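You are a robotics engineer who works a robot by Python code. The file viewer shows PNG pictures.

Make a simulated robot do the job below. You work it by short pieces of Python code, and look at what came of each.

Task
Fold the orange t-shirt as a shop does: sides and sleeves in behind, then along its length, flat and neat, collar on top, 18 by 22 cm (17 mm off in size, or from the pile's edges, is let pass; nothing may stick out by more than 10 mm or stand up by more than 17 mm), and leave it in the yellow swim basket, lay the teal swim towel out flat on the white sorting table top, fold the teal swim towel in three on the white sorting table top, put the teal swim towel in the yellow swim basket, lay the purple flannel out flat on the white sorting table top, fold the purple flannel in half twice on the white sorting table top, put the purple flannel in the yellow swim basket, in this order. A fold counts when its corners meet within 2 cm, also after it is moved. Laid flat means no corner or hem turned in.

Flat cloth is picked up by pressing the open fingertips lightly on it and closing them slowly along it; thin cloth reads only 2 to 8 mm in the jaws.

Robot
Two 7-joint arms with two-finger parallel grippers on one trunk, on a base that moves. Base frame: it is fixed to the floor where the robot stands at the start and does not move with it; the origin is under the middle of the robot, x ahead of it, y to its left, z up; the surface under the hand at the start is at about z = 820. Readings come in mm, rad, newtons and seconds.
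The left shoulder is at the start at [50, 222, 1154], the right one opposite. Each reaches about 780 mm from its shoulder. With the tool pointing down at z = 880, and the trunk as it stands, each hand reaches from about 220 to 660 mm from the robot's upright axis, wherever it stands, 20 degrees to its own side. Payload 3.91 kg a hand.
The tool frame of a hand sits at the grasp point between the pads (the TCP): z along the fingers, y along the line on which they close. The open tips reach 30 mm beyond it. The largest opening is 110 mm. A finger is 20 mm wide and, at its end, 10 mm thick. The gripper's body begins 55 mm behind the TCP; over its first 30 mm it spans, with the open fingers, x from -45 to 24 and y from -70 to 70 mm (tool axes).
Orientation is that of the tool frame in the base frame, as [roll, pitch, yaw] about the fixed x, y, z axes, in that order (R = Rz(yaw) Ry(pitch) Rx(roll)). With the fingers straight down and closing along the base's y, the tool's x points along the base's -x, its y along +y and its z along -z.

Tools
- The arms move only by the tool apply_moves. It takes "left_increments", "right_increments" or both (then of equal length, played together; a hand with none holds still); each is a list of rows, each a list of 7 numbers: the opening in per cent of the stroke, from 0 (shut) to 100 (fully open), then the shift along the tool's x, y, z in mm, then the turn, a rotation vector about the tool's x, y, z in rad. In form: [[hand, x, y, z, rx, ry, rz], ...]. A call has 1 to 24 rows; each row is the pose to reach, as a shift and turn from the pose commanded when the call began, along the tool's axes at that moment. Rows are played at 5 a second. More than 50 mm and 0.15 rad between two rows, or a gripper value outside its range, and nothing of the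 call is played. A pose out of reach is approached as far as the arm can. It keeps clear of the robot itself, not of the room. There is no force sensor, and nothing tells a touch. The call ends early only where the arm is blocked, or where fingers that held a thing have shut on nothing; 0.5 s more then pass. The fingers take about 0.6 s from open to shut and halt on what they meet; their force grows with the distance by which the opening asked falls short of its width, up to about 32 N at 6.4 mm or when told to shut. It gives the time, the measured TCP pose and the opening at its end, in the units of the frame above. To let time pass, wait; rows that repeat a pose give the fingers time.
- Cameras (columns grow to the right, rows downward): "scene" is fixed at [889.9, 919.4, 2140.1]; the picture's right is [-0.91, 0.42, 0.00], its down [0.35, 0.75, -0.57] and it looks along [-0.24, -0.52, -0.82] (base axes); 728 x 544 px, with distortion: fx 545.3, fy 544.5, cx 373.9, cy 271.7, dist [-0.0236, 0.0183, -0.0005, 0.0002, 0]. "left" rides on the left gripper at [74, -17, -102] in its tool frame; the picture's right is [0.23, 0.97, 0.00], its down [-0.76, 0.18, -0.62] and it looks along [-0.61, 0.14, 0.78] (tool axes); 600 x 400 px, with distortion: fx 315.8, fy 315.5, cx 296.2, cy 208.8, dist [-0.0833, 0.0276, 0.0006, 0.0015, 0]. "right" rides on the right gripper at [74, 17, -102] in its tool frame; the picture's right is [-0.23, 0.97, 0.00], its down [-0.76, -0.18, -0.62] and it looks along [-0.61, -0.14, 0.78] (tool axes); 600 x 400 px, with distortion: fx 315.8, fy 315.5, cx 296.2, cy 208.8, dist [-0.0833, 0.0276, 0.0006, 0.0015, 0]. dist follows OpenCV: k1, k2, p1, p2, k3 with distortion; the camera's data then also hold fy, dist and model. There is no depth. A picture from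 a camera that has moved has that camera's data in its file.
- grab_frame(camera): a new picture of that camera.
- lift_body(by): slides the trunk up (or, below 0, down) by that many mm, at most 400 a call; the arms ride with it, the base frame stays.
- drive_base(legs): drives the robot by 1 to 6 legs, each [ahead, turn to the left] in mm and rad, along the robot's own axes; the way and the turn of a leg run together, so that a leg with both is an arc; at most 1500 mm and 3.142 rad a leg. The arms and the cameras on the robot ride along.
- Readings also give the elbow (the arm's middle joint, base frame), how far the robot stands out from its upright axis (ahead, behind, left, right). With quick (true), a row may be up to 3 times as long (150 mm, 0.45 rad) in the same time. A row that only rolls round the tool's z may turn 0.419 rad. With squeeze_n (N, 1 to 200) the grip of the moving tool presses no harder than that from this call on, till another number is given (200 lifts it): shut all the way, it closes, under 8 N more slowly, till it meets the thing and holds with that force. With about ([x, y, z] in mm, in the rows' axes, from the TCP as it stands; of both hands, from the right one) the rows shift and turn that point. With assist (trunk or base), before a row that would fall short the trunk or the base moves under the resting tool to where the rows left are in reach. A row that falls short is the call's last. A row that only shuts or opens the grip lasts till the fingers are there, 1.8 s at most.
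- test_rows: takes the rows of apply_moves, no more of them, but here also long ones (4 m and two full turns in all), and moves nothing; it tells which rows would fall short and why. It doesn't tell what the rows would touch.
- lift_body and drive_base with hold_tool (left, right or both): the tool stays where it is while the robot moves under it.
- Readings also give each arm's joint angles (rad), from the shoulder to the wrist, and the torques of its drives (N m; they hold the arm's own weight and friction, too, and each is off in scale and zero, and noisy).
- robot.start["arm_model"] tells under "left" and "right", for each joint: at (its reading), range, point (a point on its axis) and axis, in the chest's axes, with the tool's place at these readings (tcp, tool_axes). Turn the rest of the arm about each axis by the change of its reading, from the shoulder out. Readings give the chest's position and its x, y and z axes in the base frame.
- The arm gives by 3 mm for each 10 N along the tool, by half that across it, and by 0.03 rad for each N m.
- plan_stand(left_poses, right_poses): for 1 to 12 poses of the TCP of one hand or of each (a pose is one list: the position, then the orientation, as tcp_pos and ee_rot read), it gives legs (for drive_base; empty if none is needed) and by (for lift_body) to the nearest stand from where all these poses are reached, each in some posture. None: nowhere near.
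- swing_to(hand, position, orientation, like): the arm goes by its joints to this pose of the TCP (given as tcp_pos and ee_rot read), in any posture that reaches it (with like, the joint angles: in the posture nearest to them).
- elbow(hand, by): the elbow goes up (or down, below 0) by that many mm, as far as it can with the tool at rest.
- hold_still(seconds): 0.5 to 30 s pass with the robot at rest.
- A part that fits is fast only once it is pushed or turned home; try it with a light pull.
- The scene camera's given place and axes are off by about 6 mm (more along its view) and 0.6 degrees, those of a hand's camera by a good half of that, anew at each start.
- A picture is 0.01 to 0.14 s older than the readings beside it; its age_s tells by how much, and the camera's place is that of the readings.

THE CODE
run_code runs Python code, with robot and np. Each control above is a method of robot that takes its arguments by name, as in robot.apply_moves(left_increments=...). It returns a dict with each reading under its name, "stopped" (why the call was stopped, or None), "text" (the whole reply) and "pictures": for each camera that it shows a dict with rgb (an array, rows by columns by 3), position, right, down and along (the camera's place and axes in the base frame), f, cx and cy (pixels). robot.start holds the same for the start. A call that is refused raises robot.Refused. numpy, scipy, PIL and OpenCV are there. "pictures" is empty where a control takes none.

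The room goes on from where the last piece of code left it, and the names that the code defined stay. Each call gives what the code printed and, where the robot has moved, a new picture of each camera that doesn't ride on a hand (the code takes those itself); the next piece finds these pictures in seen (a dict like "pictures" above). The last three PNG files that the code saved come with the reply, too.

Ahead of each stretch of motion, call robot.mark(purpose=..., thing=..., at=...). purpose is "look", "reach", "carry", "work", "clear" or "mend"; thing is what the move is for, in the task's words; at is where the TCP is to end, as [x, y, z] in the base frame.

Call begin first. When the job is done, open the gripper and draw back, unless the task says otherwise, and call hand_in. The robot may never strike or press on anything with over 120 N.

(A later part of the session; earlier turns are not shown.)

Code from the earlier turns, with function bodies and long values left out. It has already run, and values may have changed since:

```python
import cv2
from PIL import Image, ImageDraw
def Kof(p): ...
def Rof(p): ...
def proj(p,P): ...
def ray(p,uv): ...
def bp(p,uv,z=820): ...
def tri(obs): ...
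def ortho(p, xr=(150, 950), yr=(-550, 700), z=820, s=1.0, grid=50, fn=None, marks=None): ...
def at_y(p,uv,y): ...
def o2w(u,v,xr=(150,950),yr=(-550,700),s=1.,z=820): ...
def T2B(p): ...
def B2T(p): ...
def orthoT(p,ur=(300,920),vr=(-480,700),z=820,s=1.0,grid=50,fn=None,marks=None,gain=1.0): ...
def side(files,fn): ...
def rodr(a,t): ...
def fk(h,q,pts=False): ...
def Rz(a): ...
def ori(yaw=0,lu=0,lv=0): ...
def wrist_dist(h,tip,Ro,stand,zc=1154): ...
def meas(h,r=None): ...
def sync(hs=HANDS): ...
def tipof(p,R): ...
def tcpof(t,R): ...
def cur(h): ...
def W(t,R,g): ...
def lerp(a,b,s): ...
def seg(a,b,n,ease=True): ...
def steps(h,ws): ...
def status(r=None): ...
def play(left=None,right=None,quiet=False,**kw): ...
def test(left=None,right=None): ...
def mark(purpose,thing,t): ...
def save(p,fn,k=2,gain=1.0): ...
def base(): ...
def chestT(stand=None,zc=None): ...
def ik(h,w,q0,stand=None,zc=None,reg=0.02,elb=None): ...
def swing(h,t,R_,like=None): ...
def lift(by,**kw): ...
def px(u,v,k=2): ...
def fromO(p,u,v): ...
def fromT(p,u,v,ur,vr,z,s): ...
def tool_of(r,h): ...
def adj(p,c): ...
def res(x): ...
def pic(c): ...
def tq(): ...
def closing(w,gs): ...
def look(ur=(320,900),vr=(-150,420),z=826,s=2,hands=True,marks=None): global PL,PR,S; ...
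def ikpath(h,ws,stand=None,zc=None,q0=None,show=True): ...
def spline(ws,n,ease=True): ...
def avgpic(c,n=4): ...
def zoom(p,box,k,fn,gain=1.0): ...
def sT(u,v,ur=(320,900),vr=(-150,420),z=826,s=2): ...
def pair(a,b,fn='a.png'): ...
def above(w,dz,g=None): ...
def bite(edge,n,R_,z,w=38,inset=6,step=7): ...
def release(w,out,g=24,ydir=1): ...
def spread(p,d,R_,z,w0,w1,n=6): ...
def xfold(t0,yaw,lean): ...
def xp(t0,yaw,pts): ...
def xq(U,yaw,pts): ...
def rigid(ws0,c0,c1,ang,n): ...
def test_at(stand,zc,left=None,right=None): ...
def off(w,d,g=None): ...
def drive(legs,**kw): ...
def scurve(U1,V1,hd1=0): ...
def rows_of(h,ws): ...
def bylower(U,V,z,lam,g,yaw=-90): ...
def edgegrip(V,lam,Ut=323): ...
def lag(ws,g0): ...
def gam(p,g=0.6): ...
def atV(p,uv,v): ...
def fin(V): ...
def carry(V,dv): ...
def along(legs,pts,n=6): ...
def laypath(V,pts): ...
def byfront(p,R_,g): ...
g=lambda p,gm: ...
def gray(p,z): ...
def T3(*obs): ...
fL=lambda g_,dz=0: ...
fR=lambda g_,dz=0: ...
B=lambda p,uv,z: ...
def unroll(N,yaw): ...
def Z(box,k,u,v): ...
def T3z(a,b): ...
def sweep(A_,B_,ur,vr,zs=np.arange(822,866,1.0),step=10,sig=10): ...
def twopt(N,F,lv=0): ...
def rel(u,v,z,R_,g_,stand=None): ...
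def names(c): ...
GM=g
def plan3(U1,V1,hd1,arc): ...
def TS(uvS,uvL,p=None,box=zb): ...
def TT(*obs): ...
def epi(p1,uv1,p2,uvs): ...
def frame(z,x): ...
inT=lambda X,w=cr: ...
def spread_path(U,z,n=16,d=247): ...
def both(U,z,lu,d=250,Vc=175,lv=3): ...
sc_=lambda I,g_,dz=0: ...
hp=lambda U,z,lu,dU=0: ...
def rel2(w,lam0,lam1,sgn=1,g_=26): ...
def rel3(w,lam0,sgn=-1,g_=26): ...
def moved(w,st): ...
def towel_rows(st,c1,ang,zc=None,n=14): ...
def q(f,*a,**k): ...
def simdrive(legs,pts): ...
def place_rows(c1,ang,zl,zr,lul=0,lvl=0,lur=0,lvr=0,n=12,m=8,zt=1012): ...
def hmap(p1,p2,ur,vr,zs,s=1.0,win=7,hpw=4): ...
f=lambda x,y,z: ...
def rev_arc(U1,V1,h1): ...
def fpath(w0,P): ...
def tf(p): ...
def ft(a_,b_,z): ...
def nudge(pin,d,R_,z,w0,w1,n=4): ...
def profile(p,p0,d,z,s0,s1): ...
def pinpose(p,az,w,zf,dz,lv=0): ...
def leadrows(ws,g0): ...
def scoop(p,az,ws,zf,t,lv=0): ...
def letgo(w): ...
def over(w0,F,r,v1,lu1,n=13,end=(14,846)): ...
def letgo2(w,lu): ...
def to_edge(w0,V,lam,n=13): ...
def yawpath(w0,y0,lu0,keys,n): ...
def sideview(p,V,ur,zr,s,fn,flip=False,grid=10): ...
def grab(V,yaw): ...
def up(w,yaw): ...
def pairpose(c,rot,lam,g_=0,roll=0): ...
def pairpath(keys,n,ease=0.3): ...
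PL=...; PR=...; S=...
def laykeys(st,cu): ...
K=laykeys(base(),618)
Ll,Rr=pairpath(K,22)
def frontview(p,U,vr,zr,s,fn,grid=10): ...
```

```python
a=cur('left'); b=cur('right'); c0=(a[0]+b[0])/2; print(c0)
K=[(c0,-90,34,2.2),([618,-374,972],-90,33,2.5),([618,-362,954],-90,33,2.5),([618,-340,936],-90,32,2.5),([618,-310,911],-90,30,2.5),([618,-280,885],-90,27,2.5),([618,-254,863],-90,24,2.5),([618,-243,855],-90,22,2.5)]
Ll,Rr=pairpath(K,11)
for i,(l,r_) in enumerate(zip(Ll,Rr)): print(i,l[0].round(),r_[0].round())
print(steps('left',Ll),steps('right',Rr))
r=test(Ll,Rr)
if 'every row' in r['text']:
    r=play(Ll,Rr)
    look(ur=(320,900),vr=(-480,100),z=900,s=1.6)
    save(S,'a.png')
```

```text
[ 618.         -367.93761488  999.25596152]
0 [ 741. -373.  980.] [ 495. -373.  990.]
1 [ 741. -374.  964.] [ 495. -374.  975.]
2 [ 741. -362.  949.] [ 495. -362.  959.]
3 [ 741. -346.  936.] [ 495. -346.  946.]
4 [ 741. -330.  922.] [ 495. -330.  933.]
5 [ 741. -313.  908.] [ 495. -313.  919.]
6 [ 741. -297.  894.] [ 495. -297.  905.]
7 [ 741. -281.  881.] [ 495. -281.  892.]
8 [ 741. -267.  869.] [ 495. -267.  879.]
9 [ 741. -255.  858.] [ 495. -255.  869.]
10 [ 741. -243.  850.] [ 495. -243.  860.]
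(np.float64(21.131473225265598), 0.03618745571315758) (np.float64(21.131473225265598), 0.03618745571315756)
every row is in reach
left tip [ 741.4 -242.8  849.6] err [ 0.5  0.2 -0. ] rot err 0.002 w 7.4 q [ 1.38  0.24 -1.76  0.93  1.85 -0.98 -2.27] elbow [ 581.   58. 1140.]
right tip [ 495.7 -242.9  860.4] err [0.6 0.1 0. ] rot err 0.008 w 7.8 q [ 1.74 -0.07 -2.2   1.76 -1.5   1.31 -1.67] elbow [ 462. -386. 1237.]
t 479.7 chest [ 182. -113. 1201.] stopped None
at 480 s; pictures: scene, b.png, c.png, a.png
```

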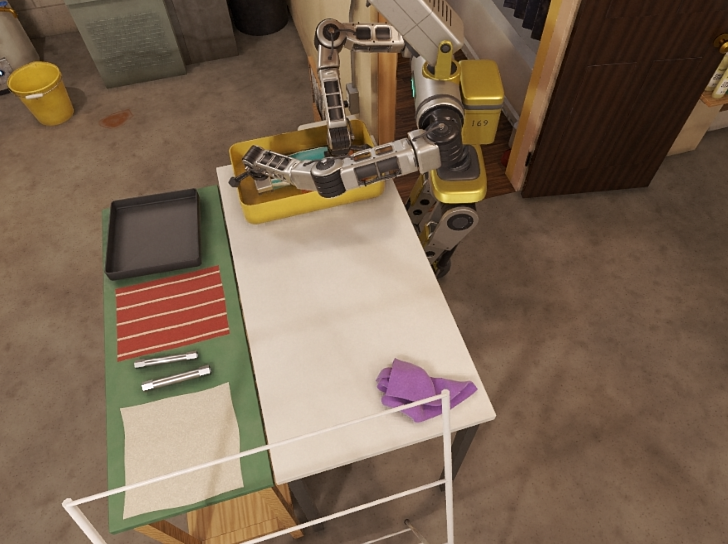

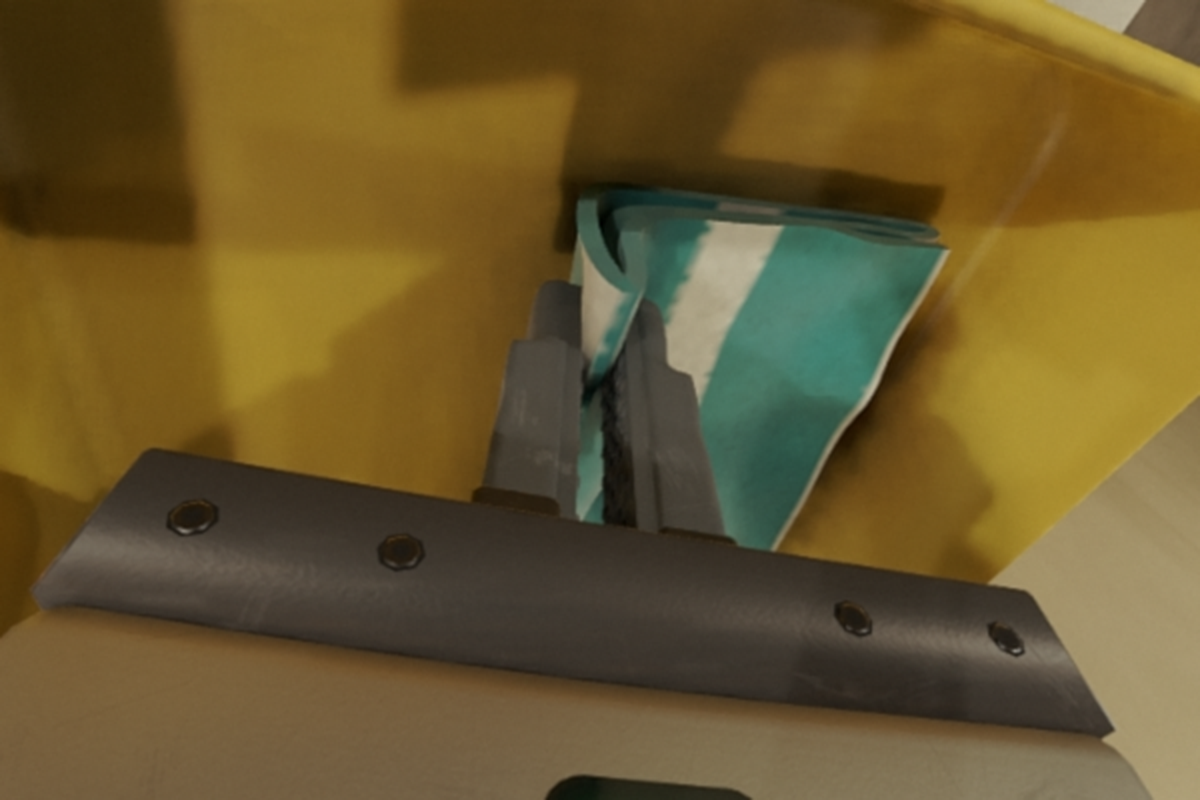

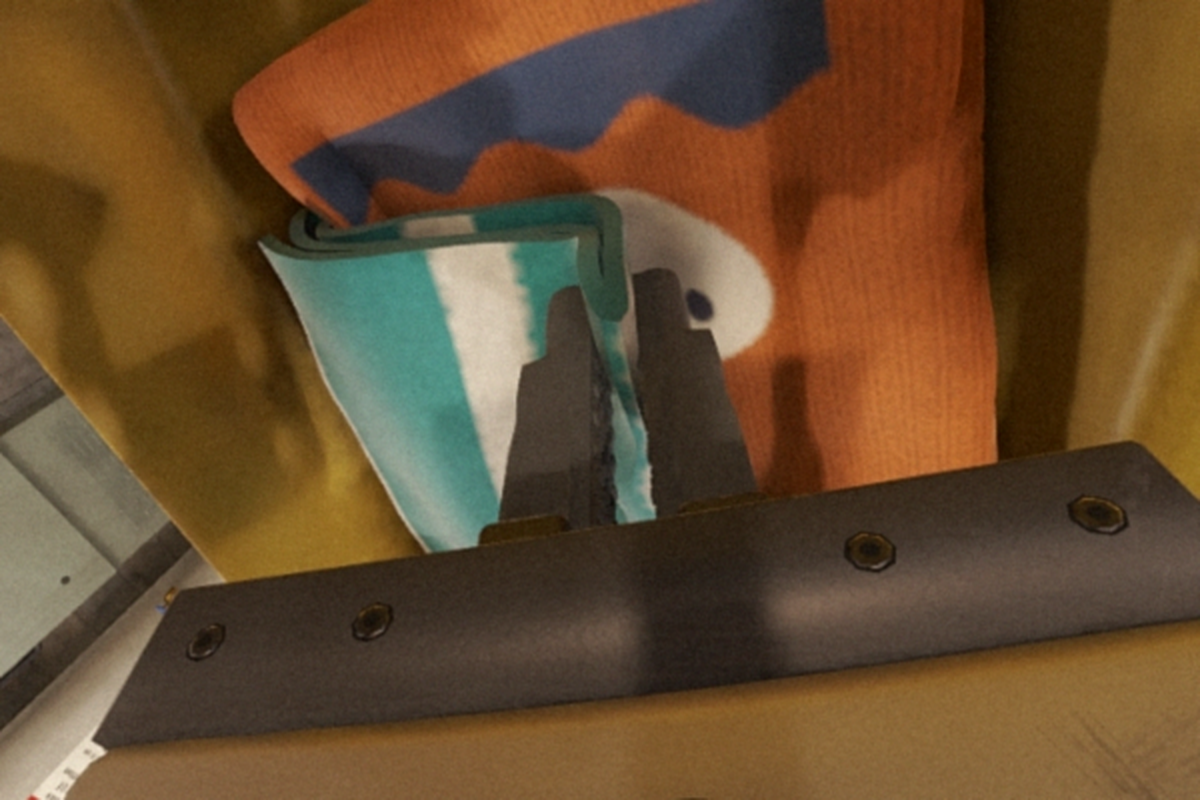

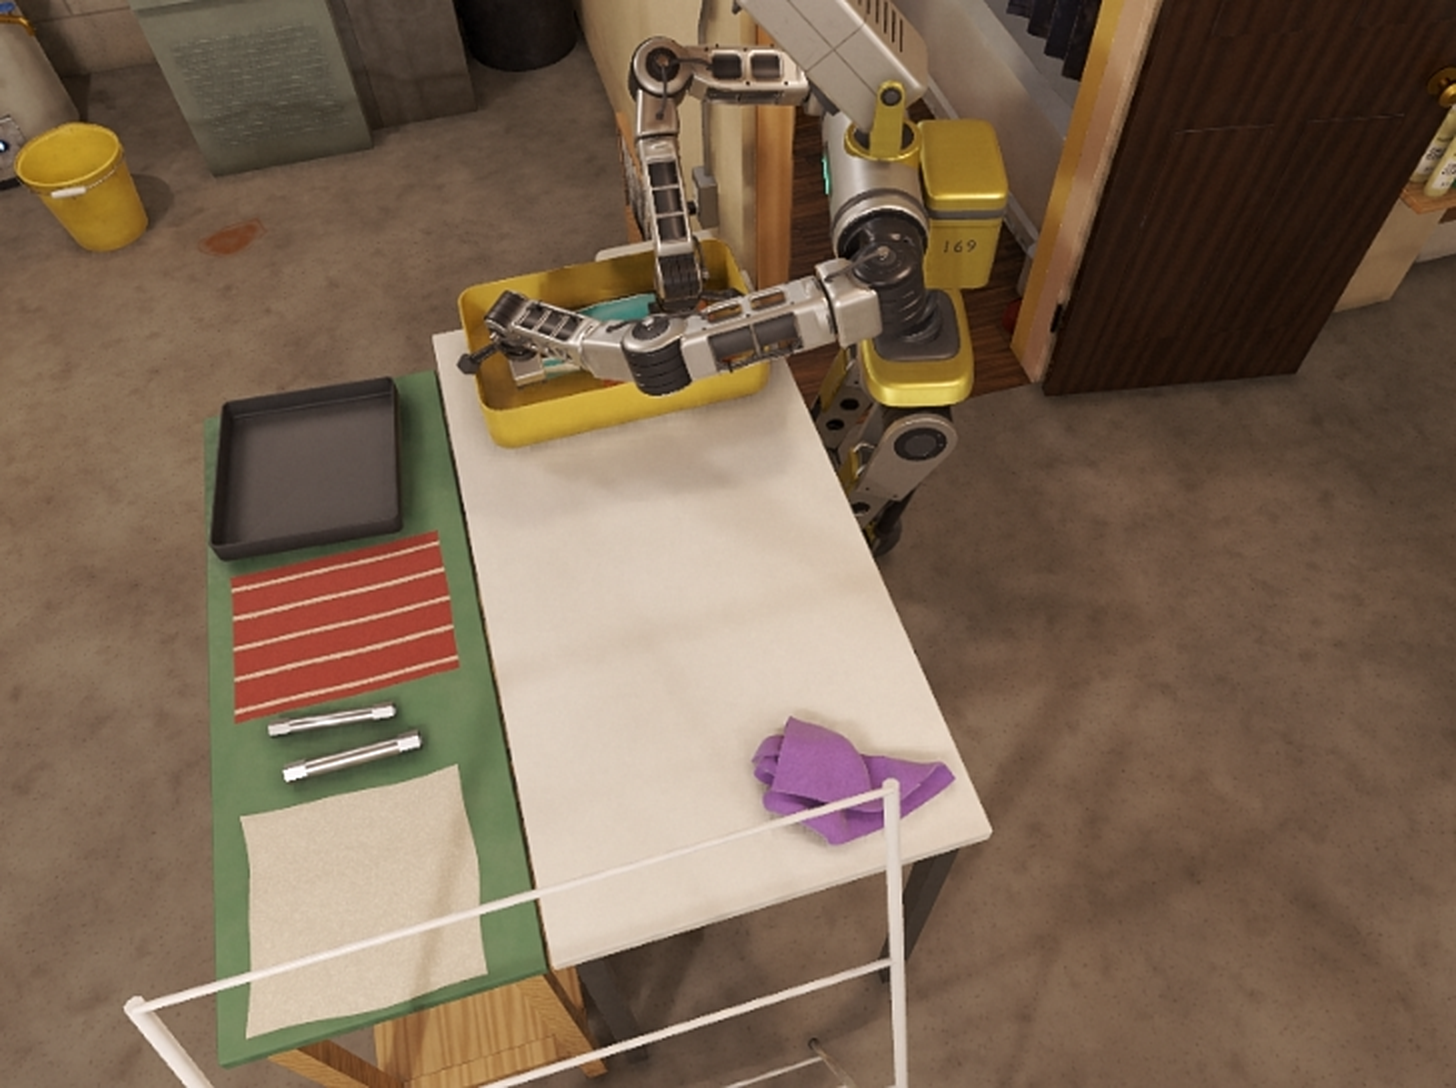

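```python
frontview(GM(PR,0.7),469,(-420,-180),(810,910),4,'c.png')
frontview(GM(PL,0.8),765,(-420,-180),(810,910),4,'b.png')
orthoT(GM(PR,0.7),ur=(400,620),vr=(-420,-150),z=838,s=3,grid=20,fn='a.png')
```

```text
at 480 s; pictures: c.png, b.png, a.png
```

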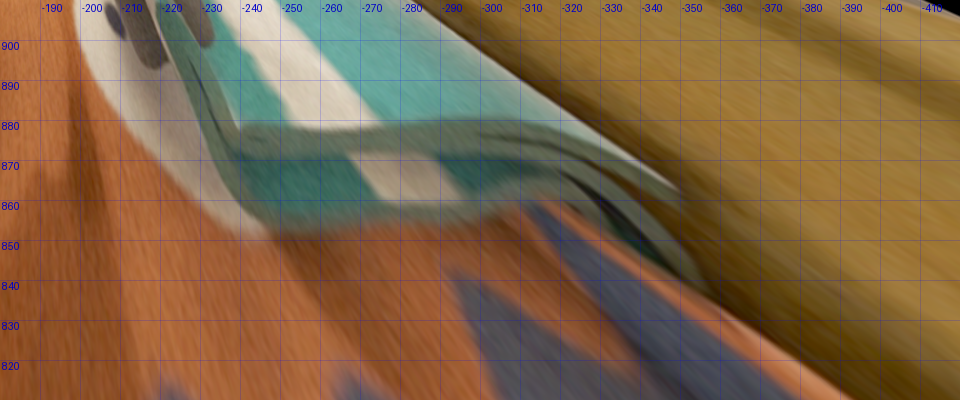

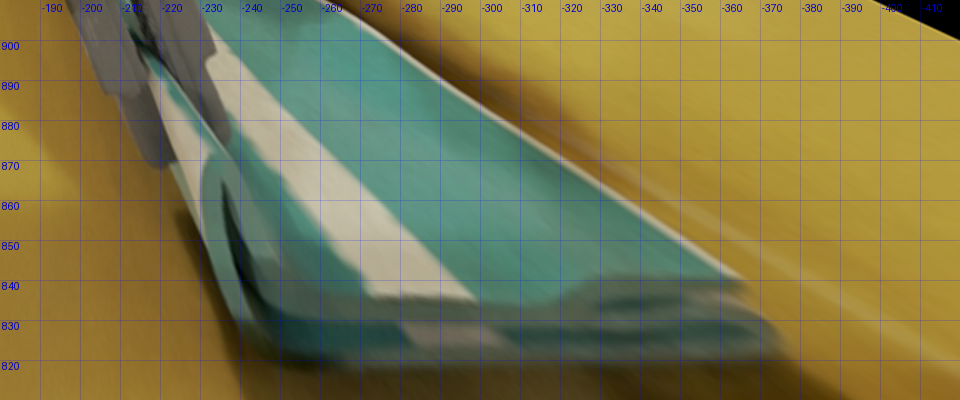

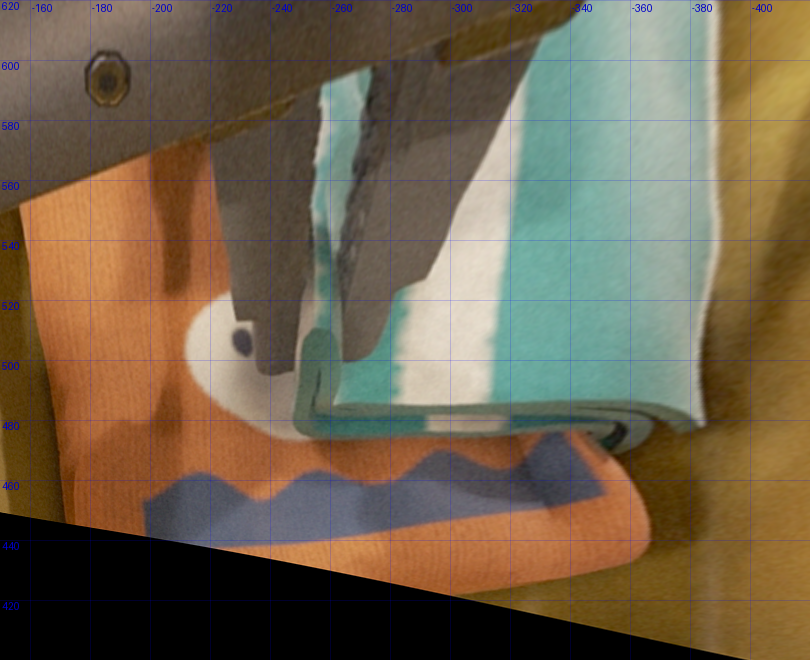

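```python
rows=[([618,-235,853],19,0),([618,-228,851.5],15,0)]
o=[pairpose(c,-90,lam,g,3.0) for c,lam,g in rows]
Ll=[x[0] for x in o]; Rr=[x[1] for x in o]
rows2=[([618,-226,854],15,15),([618,-219,857],13,21),([618,-208,860],10,21),([618,-198,867],8,21),([618,-194,886],8,21),([618,-205,920],10,21),([618,-225,955],12,21)]
o=[pairpose(c,-90,lam,g,3.0) for c,lam,g in rows2]
L2=[x[0] for x in o]; R2=[x[1] for x in o]
for (c,lam,g) in rows+rows2:
    l=np.radians(lam); z=c[2]-6.4
    print(c,'corner',round(c[1]+85*np.sin(l)+70*np.cos(l),1),round(z+85*np.cos(l)-70*np.sin(l),1))
print(steps('left',Ll+L2),steps('right',Rr+R2))
r=test(Ll+L2,Rr+R2)
```

```text
[618, -235, 853] corner -141.1 904.2
[618, -228, 851.5] corner -138.4 909.1
[618, -226, 854] corner -136.4 911.6
[618, -219, 857] corner -131.7 917.7
[618, -208, 860] corner -124.3 925.2
[618, -198, 867] corner -116.9 935.0
[618, -194, 886] corner -112.9 954.0
[618, -205, 920] corner -121.3 985.2
[618, -225, 955] corner -138.9 1017.2
(np.float64(39.63600816890074), 0.06981317007977318) (np.float64(39.63600816890074), 0.0698131700797732)
every row is in reach
at 480 s; pictures: scene
```

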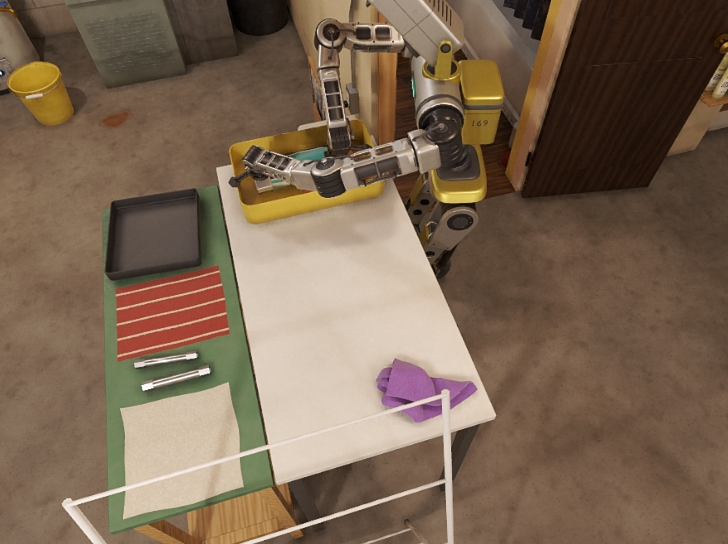

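```python
r=play(Ll,Rr)
PL=pic('left'); PR=pic('right')
frontview(GM(PR,0.7),469,(-420,-180),(810,910),4,'c.png')
frontview(GM(PL,0.8),765,(-420,-180),(810,910),4,'b.png')
save(PR,'a.png')
```

```text
left tip [ 741.5 -228.   845.1] err [0.6 0.  0.1] rot err 0.003 w 7.4 q [ 1.4   0.19 -1.8   0.87  1.82 -1.08 -2.25] elbow [ 581.   44. 1145.]
right tip [ 494.8 -227.2  858.2] err [-0.4  0.8  0.3] rot err 0.005 w 7.8 q [ 1.72 -0.01 -2.16  1.78 -1.52  1.24 -1.7 ] elbow [ 459. -403. 1234.]
t 481.4 chest [ 182. -113. 1201.] stopped None
at 482 s; pictures: scene, c.png, b.png, a.png
```

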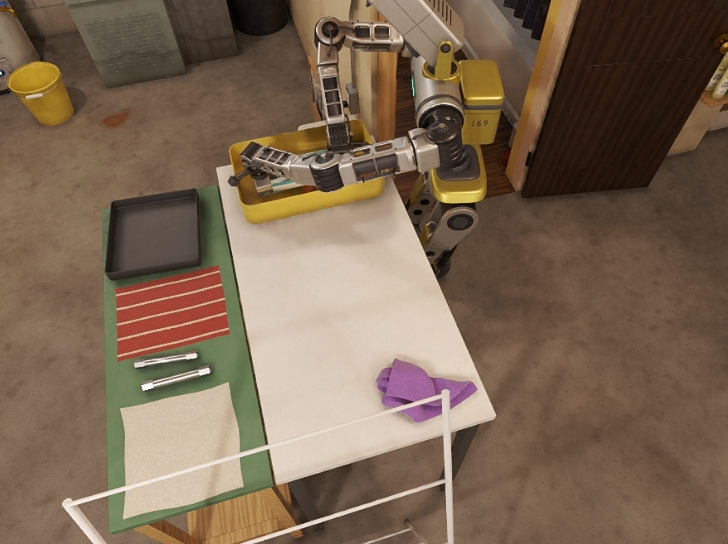

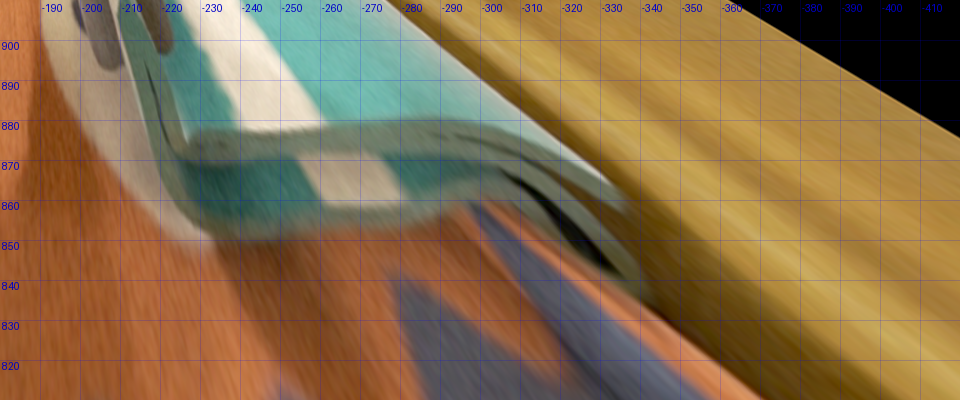

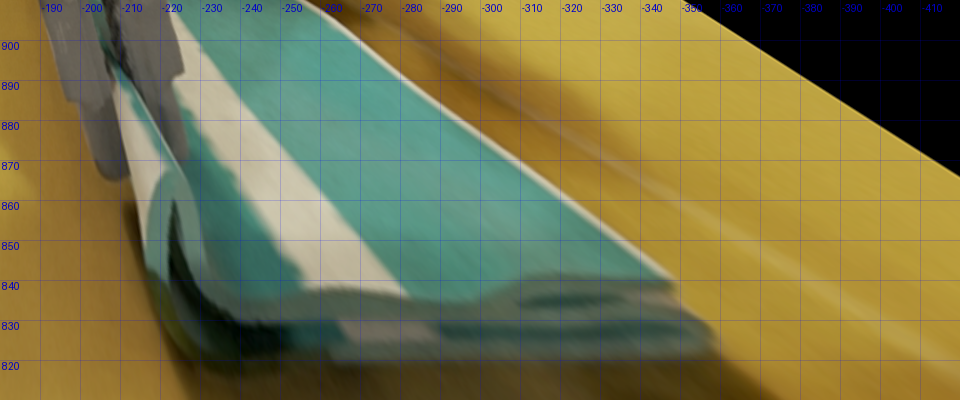

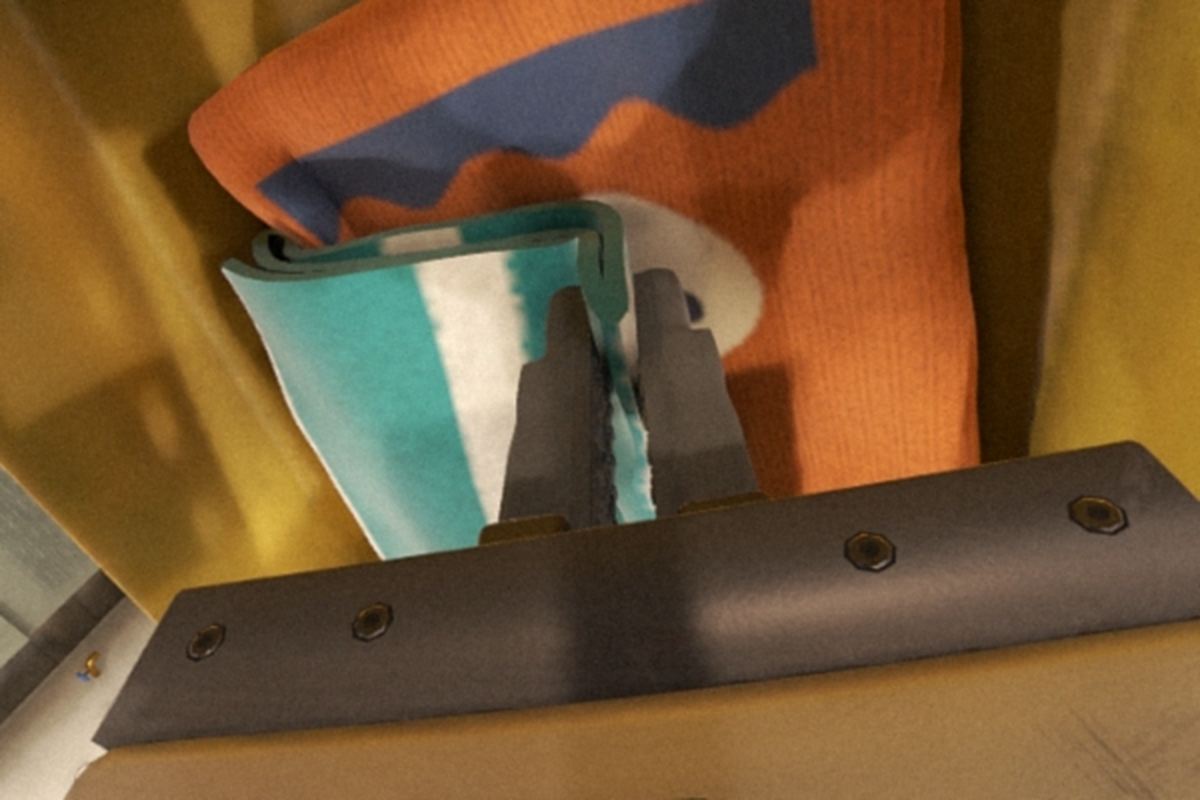

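```python
rows2=[([618,-227,854],15,16),([618,-222,858],13,22),([618,-213,864],11,22),([618,-203,873],10,22),([618,-198,892],10,22),([618,-207,925],10,22),([618,-228,958],12,22)]
o=[pairpose(c,-90,lam,g,3.0) for c,lam,g in rows2]
L2=[x[0] for x in o]; R2=[x[1] for x in o]
print(steps('left',L2),steps('right',R2))
mark('clear','teal swim towel',(L2[-1][0]+R2[-1][0])/2)
r=play(L2,R2)
look(ur=(320,900),vr=(-480,100),z=900,s=1.6)
save(S,'a.png')
```

```text
(np.float64(38.40254491239685), 0.03490658503988666) (np.float64(38.40254491239685), 0.034906585039886674)
left tip [ 741.8 -227.7  952.2] err [1.  0.3 0.6] rot err 0.005 w 22.6 q [ 1.61  0.22 -1.79  0.98  1.89 -1.27 -2.15] elbow [ 588.   50. 1208.]
right tip [ 494.5 -227.3  965.2] err [-0.6  0.7  0.7] rot err 0.006 w 21.5 q [ 1.93  0.13 -1.97  1.9  -1.31  1.35 -1.78] elbow [ 434. -437. 1296.]
t 483.4 chest [ 182. -112. 1200.] stopped None
at 483 s; pictures: scene, b.png, c.png, a.png
```

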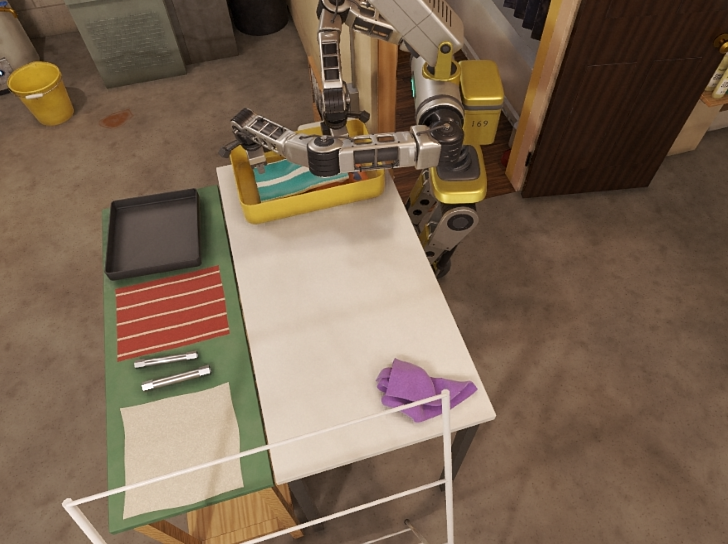

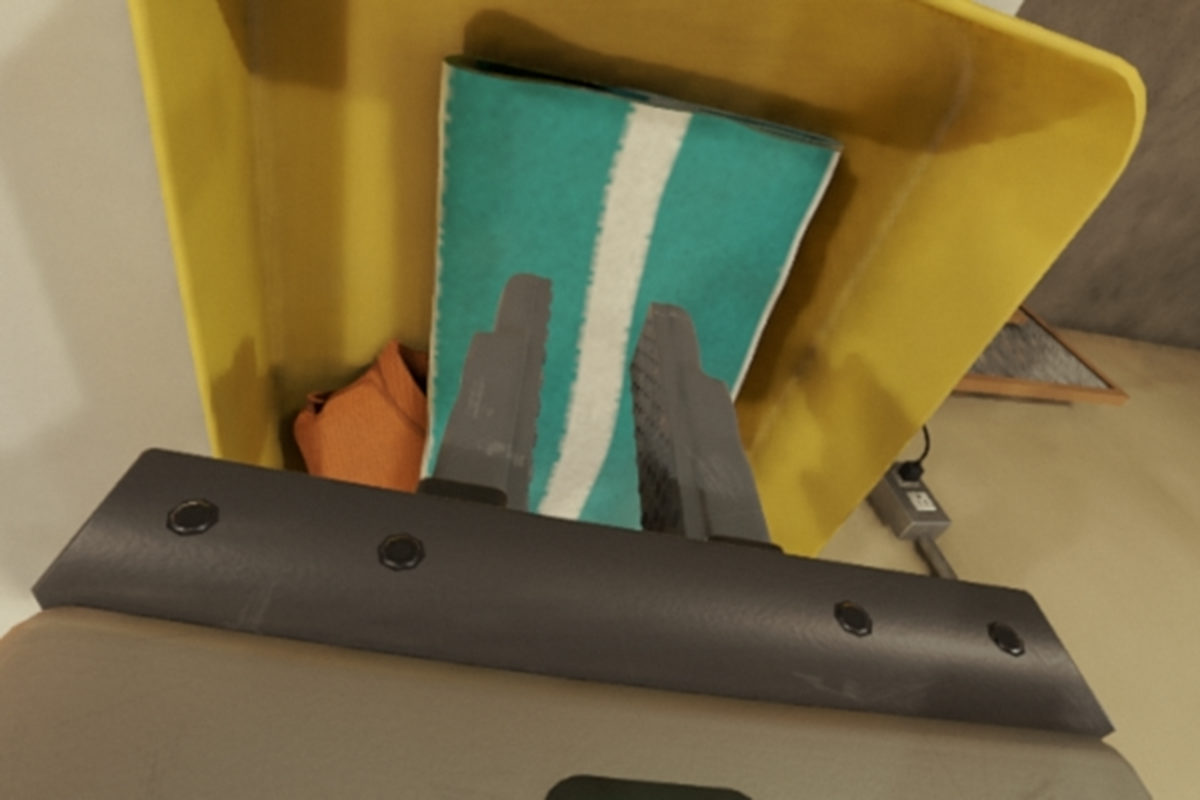

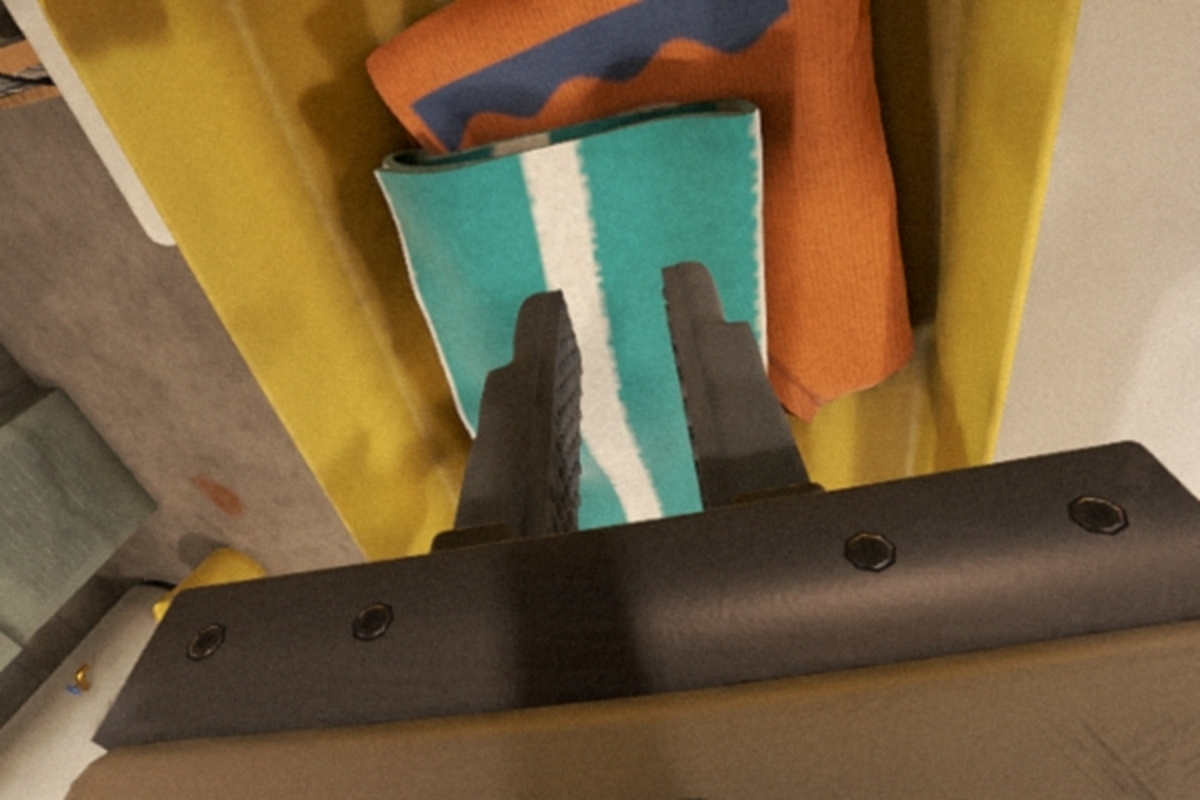

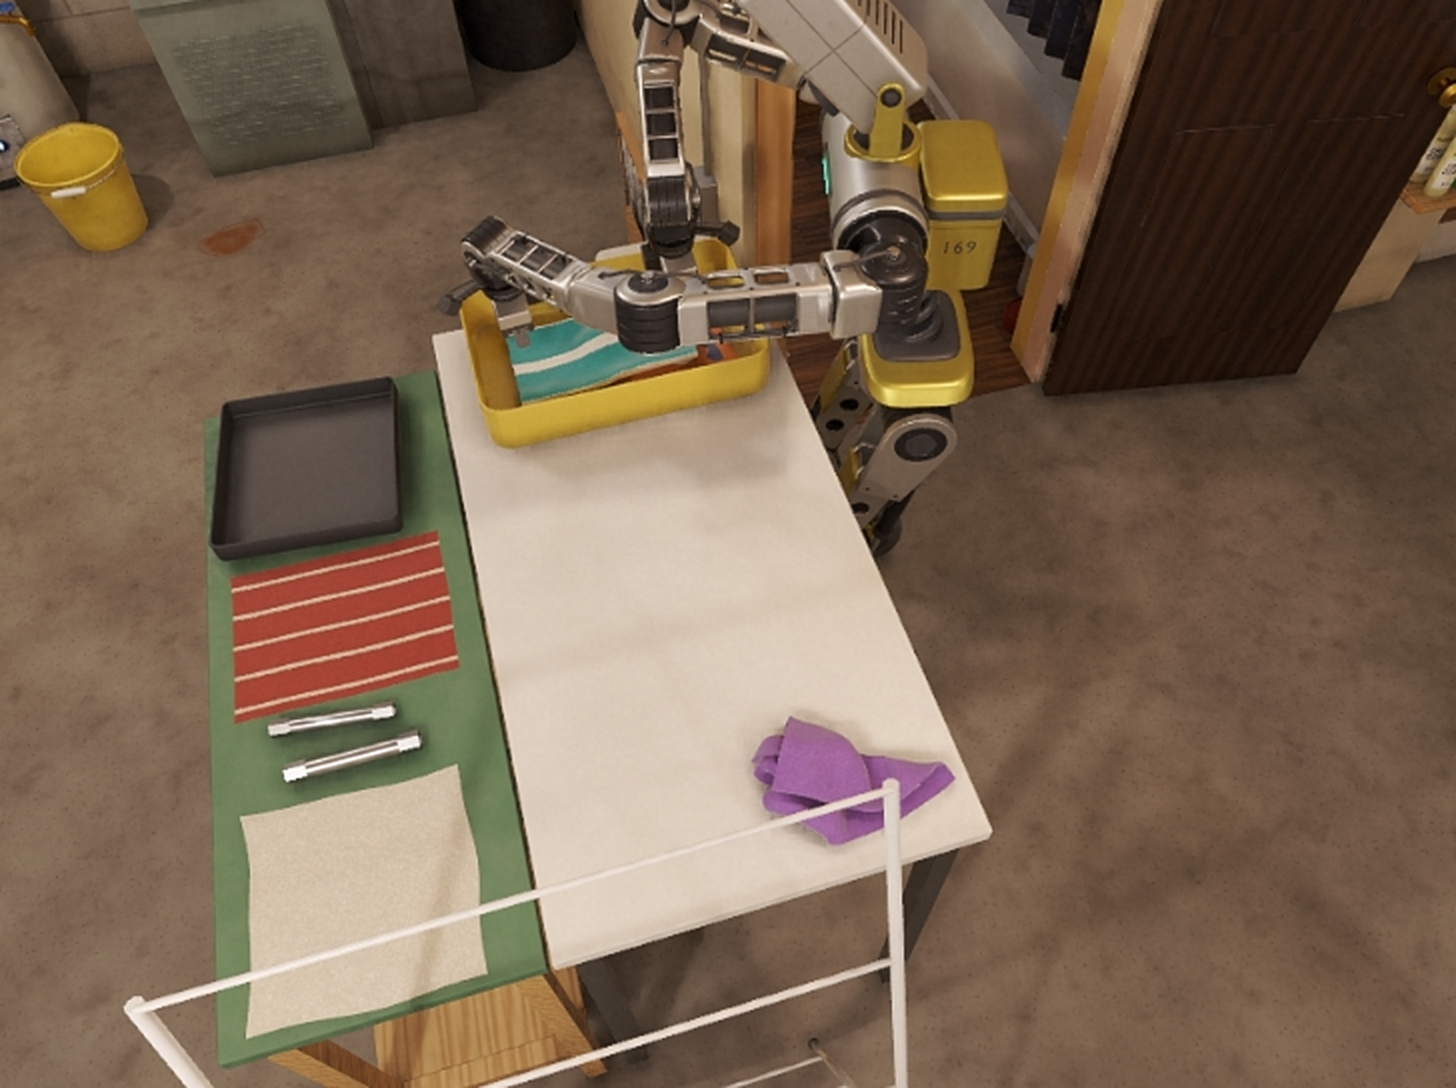

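```python
PLa=avgpic('left',6); PRa=avgpic('right',6)
zoom(GM(PLa,0.55),(210,15,430,90),6,'b.png')
zoom(GM(PRa,0.6),(175,35,395,110),6,'c.png')
a=orthoT(GM(PRa,0.8),ur=(400,700),vr=(-400,-120),z=842,s=2.5,grid=20,fn='t1.png')
b=orthoT(GM(PLa,0.8),ur=(540,840),vr=(-400,-120),z=836,s=2.5,grid=20,fn='t2.png')
I=Image.new('RGB',(1400,750)); I.paste(Image.open('t1.png'),(0,0)); I.paste(Image.open('t2.png'),(700,0)); I.save('a.png')
```

```text
at 483 s; pictures: t1.png, t2.png, a.png
```

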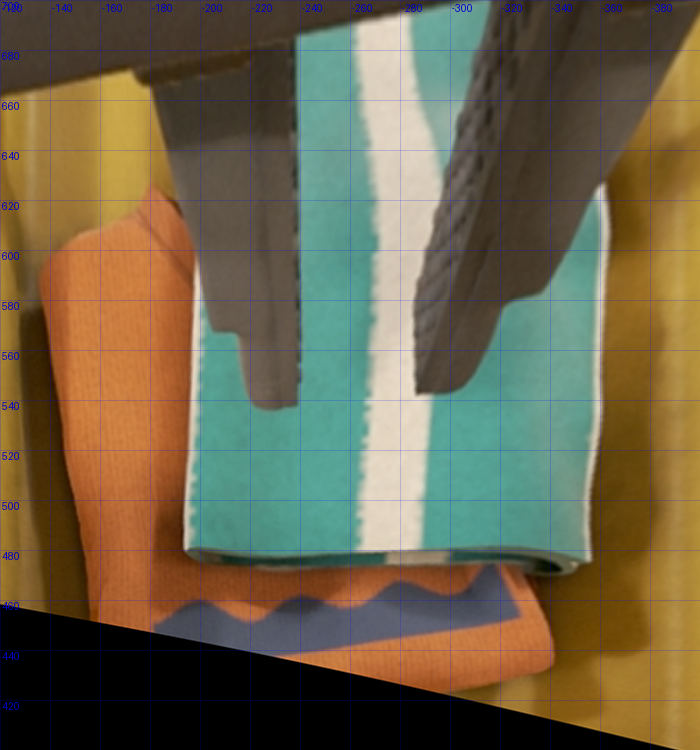

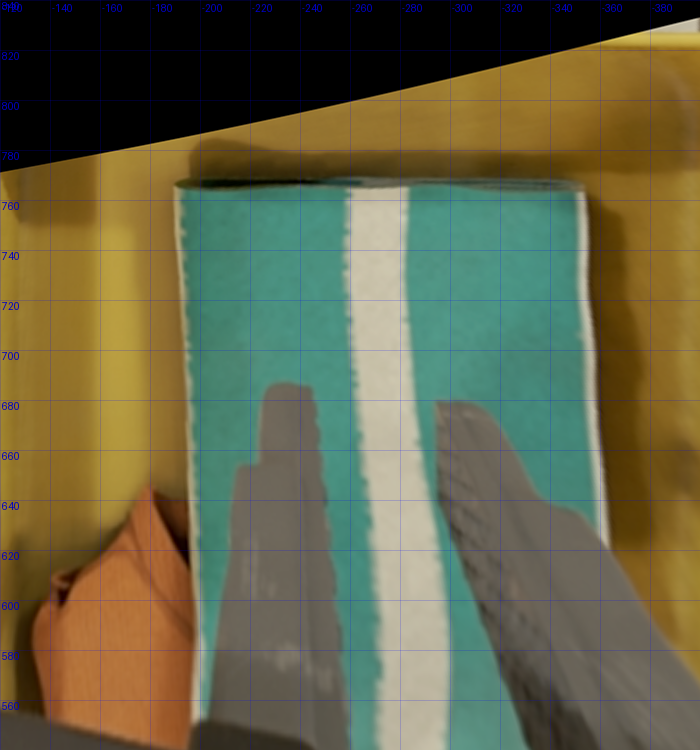

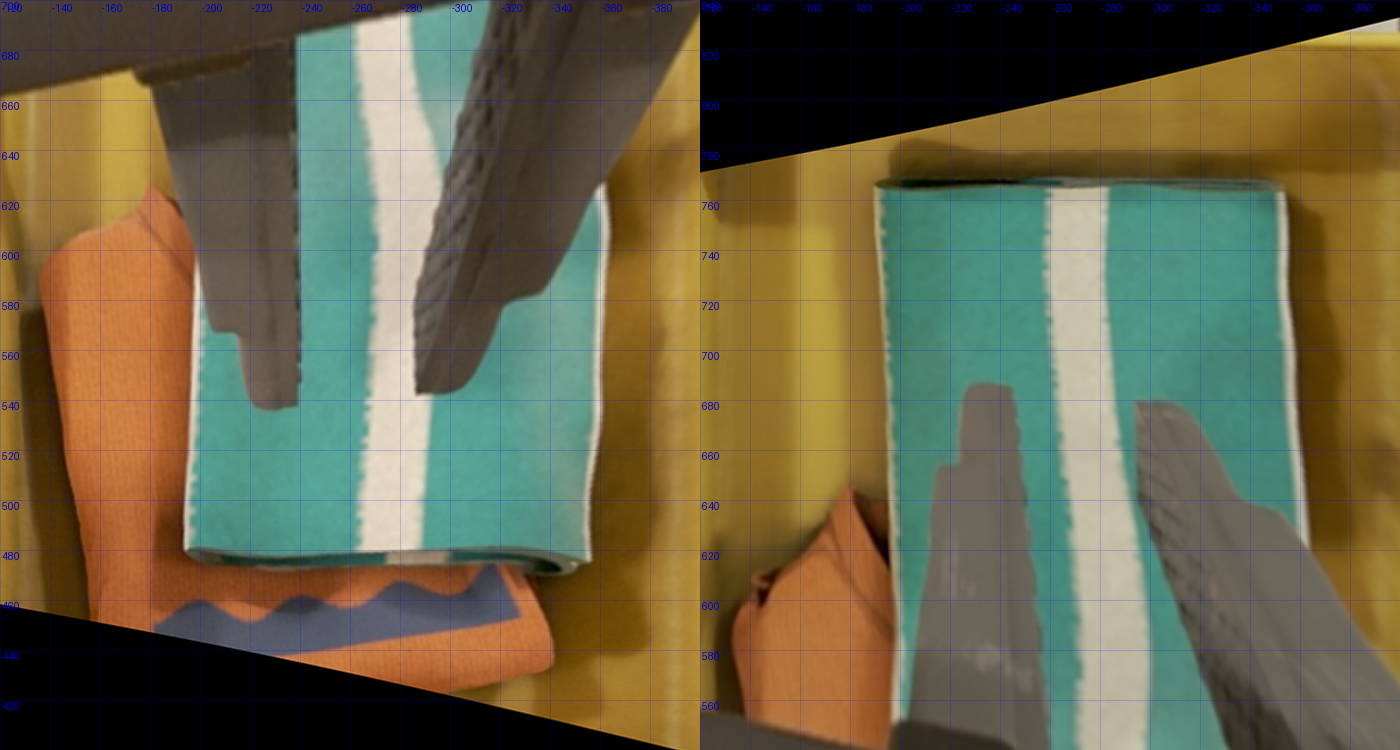

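```python
zoom(GM(PLa,0.55),(210,15,430,90),6,'b.png')
zoom(GM(PRa,0.6),(175,35,395,110),6,'c.png')
zoom(GM(PLa,0.6),(130,150,240,250),8,'a.png')
```

```text
at 483 s; pictures: b.png, c.png, a.png
```

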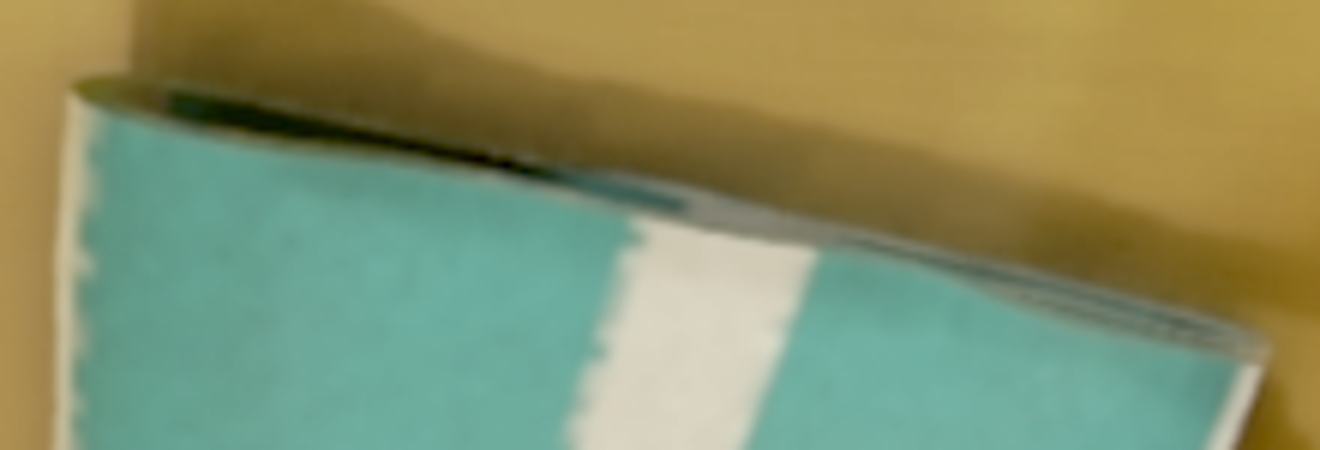

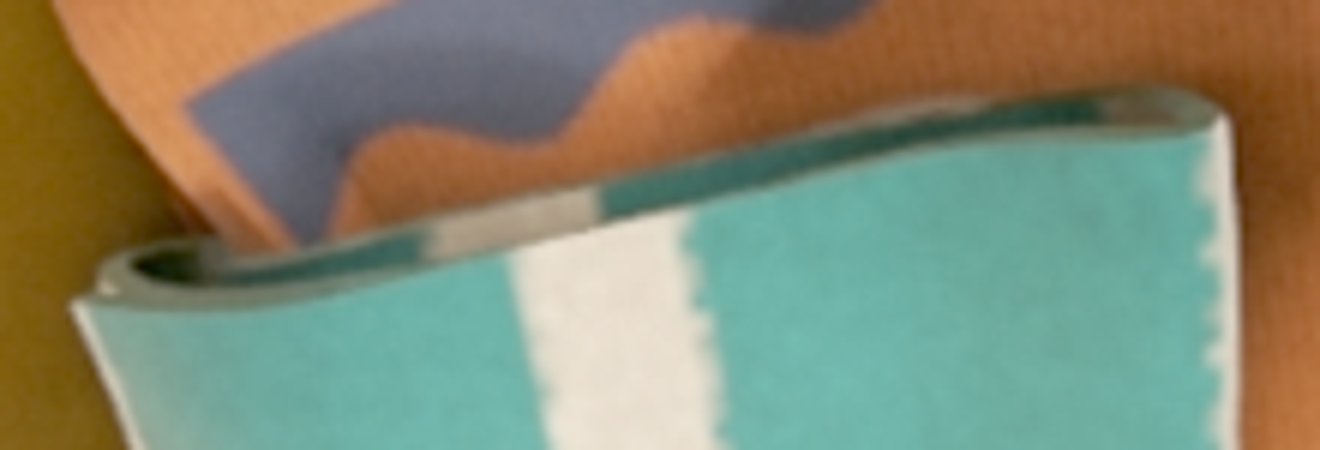

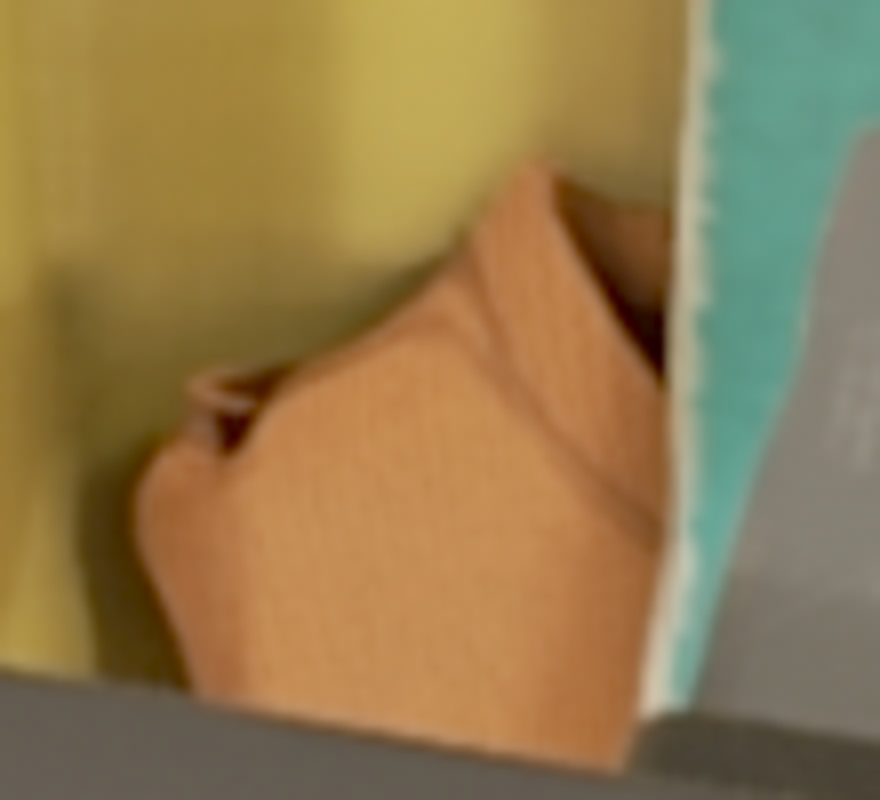

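```python
Sa=avgpic('scene',8)
zoom(GM(Sa,0.8),(365,345,490,435),10,'a.png')
orthoT(GM(Sa,0.8),ur=(320,640),vr=(410,680),z=835,s=3,grid=20,fn='b.png')
```

```text
at 483 s; pictures: a.png, b.png
```

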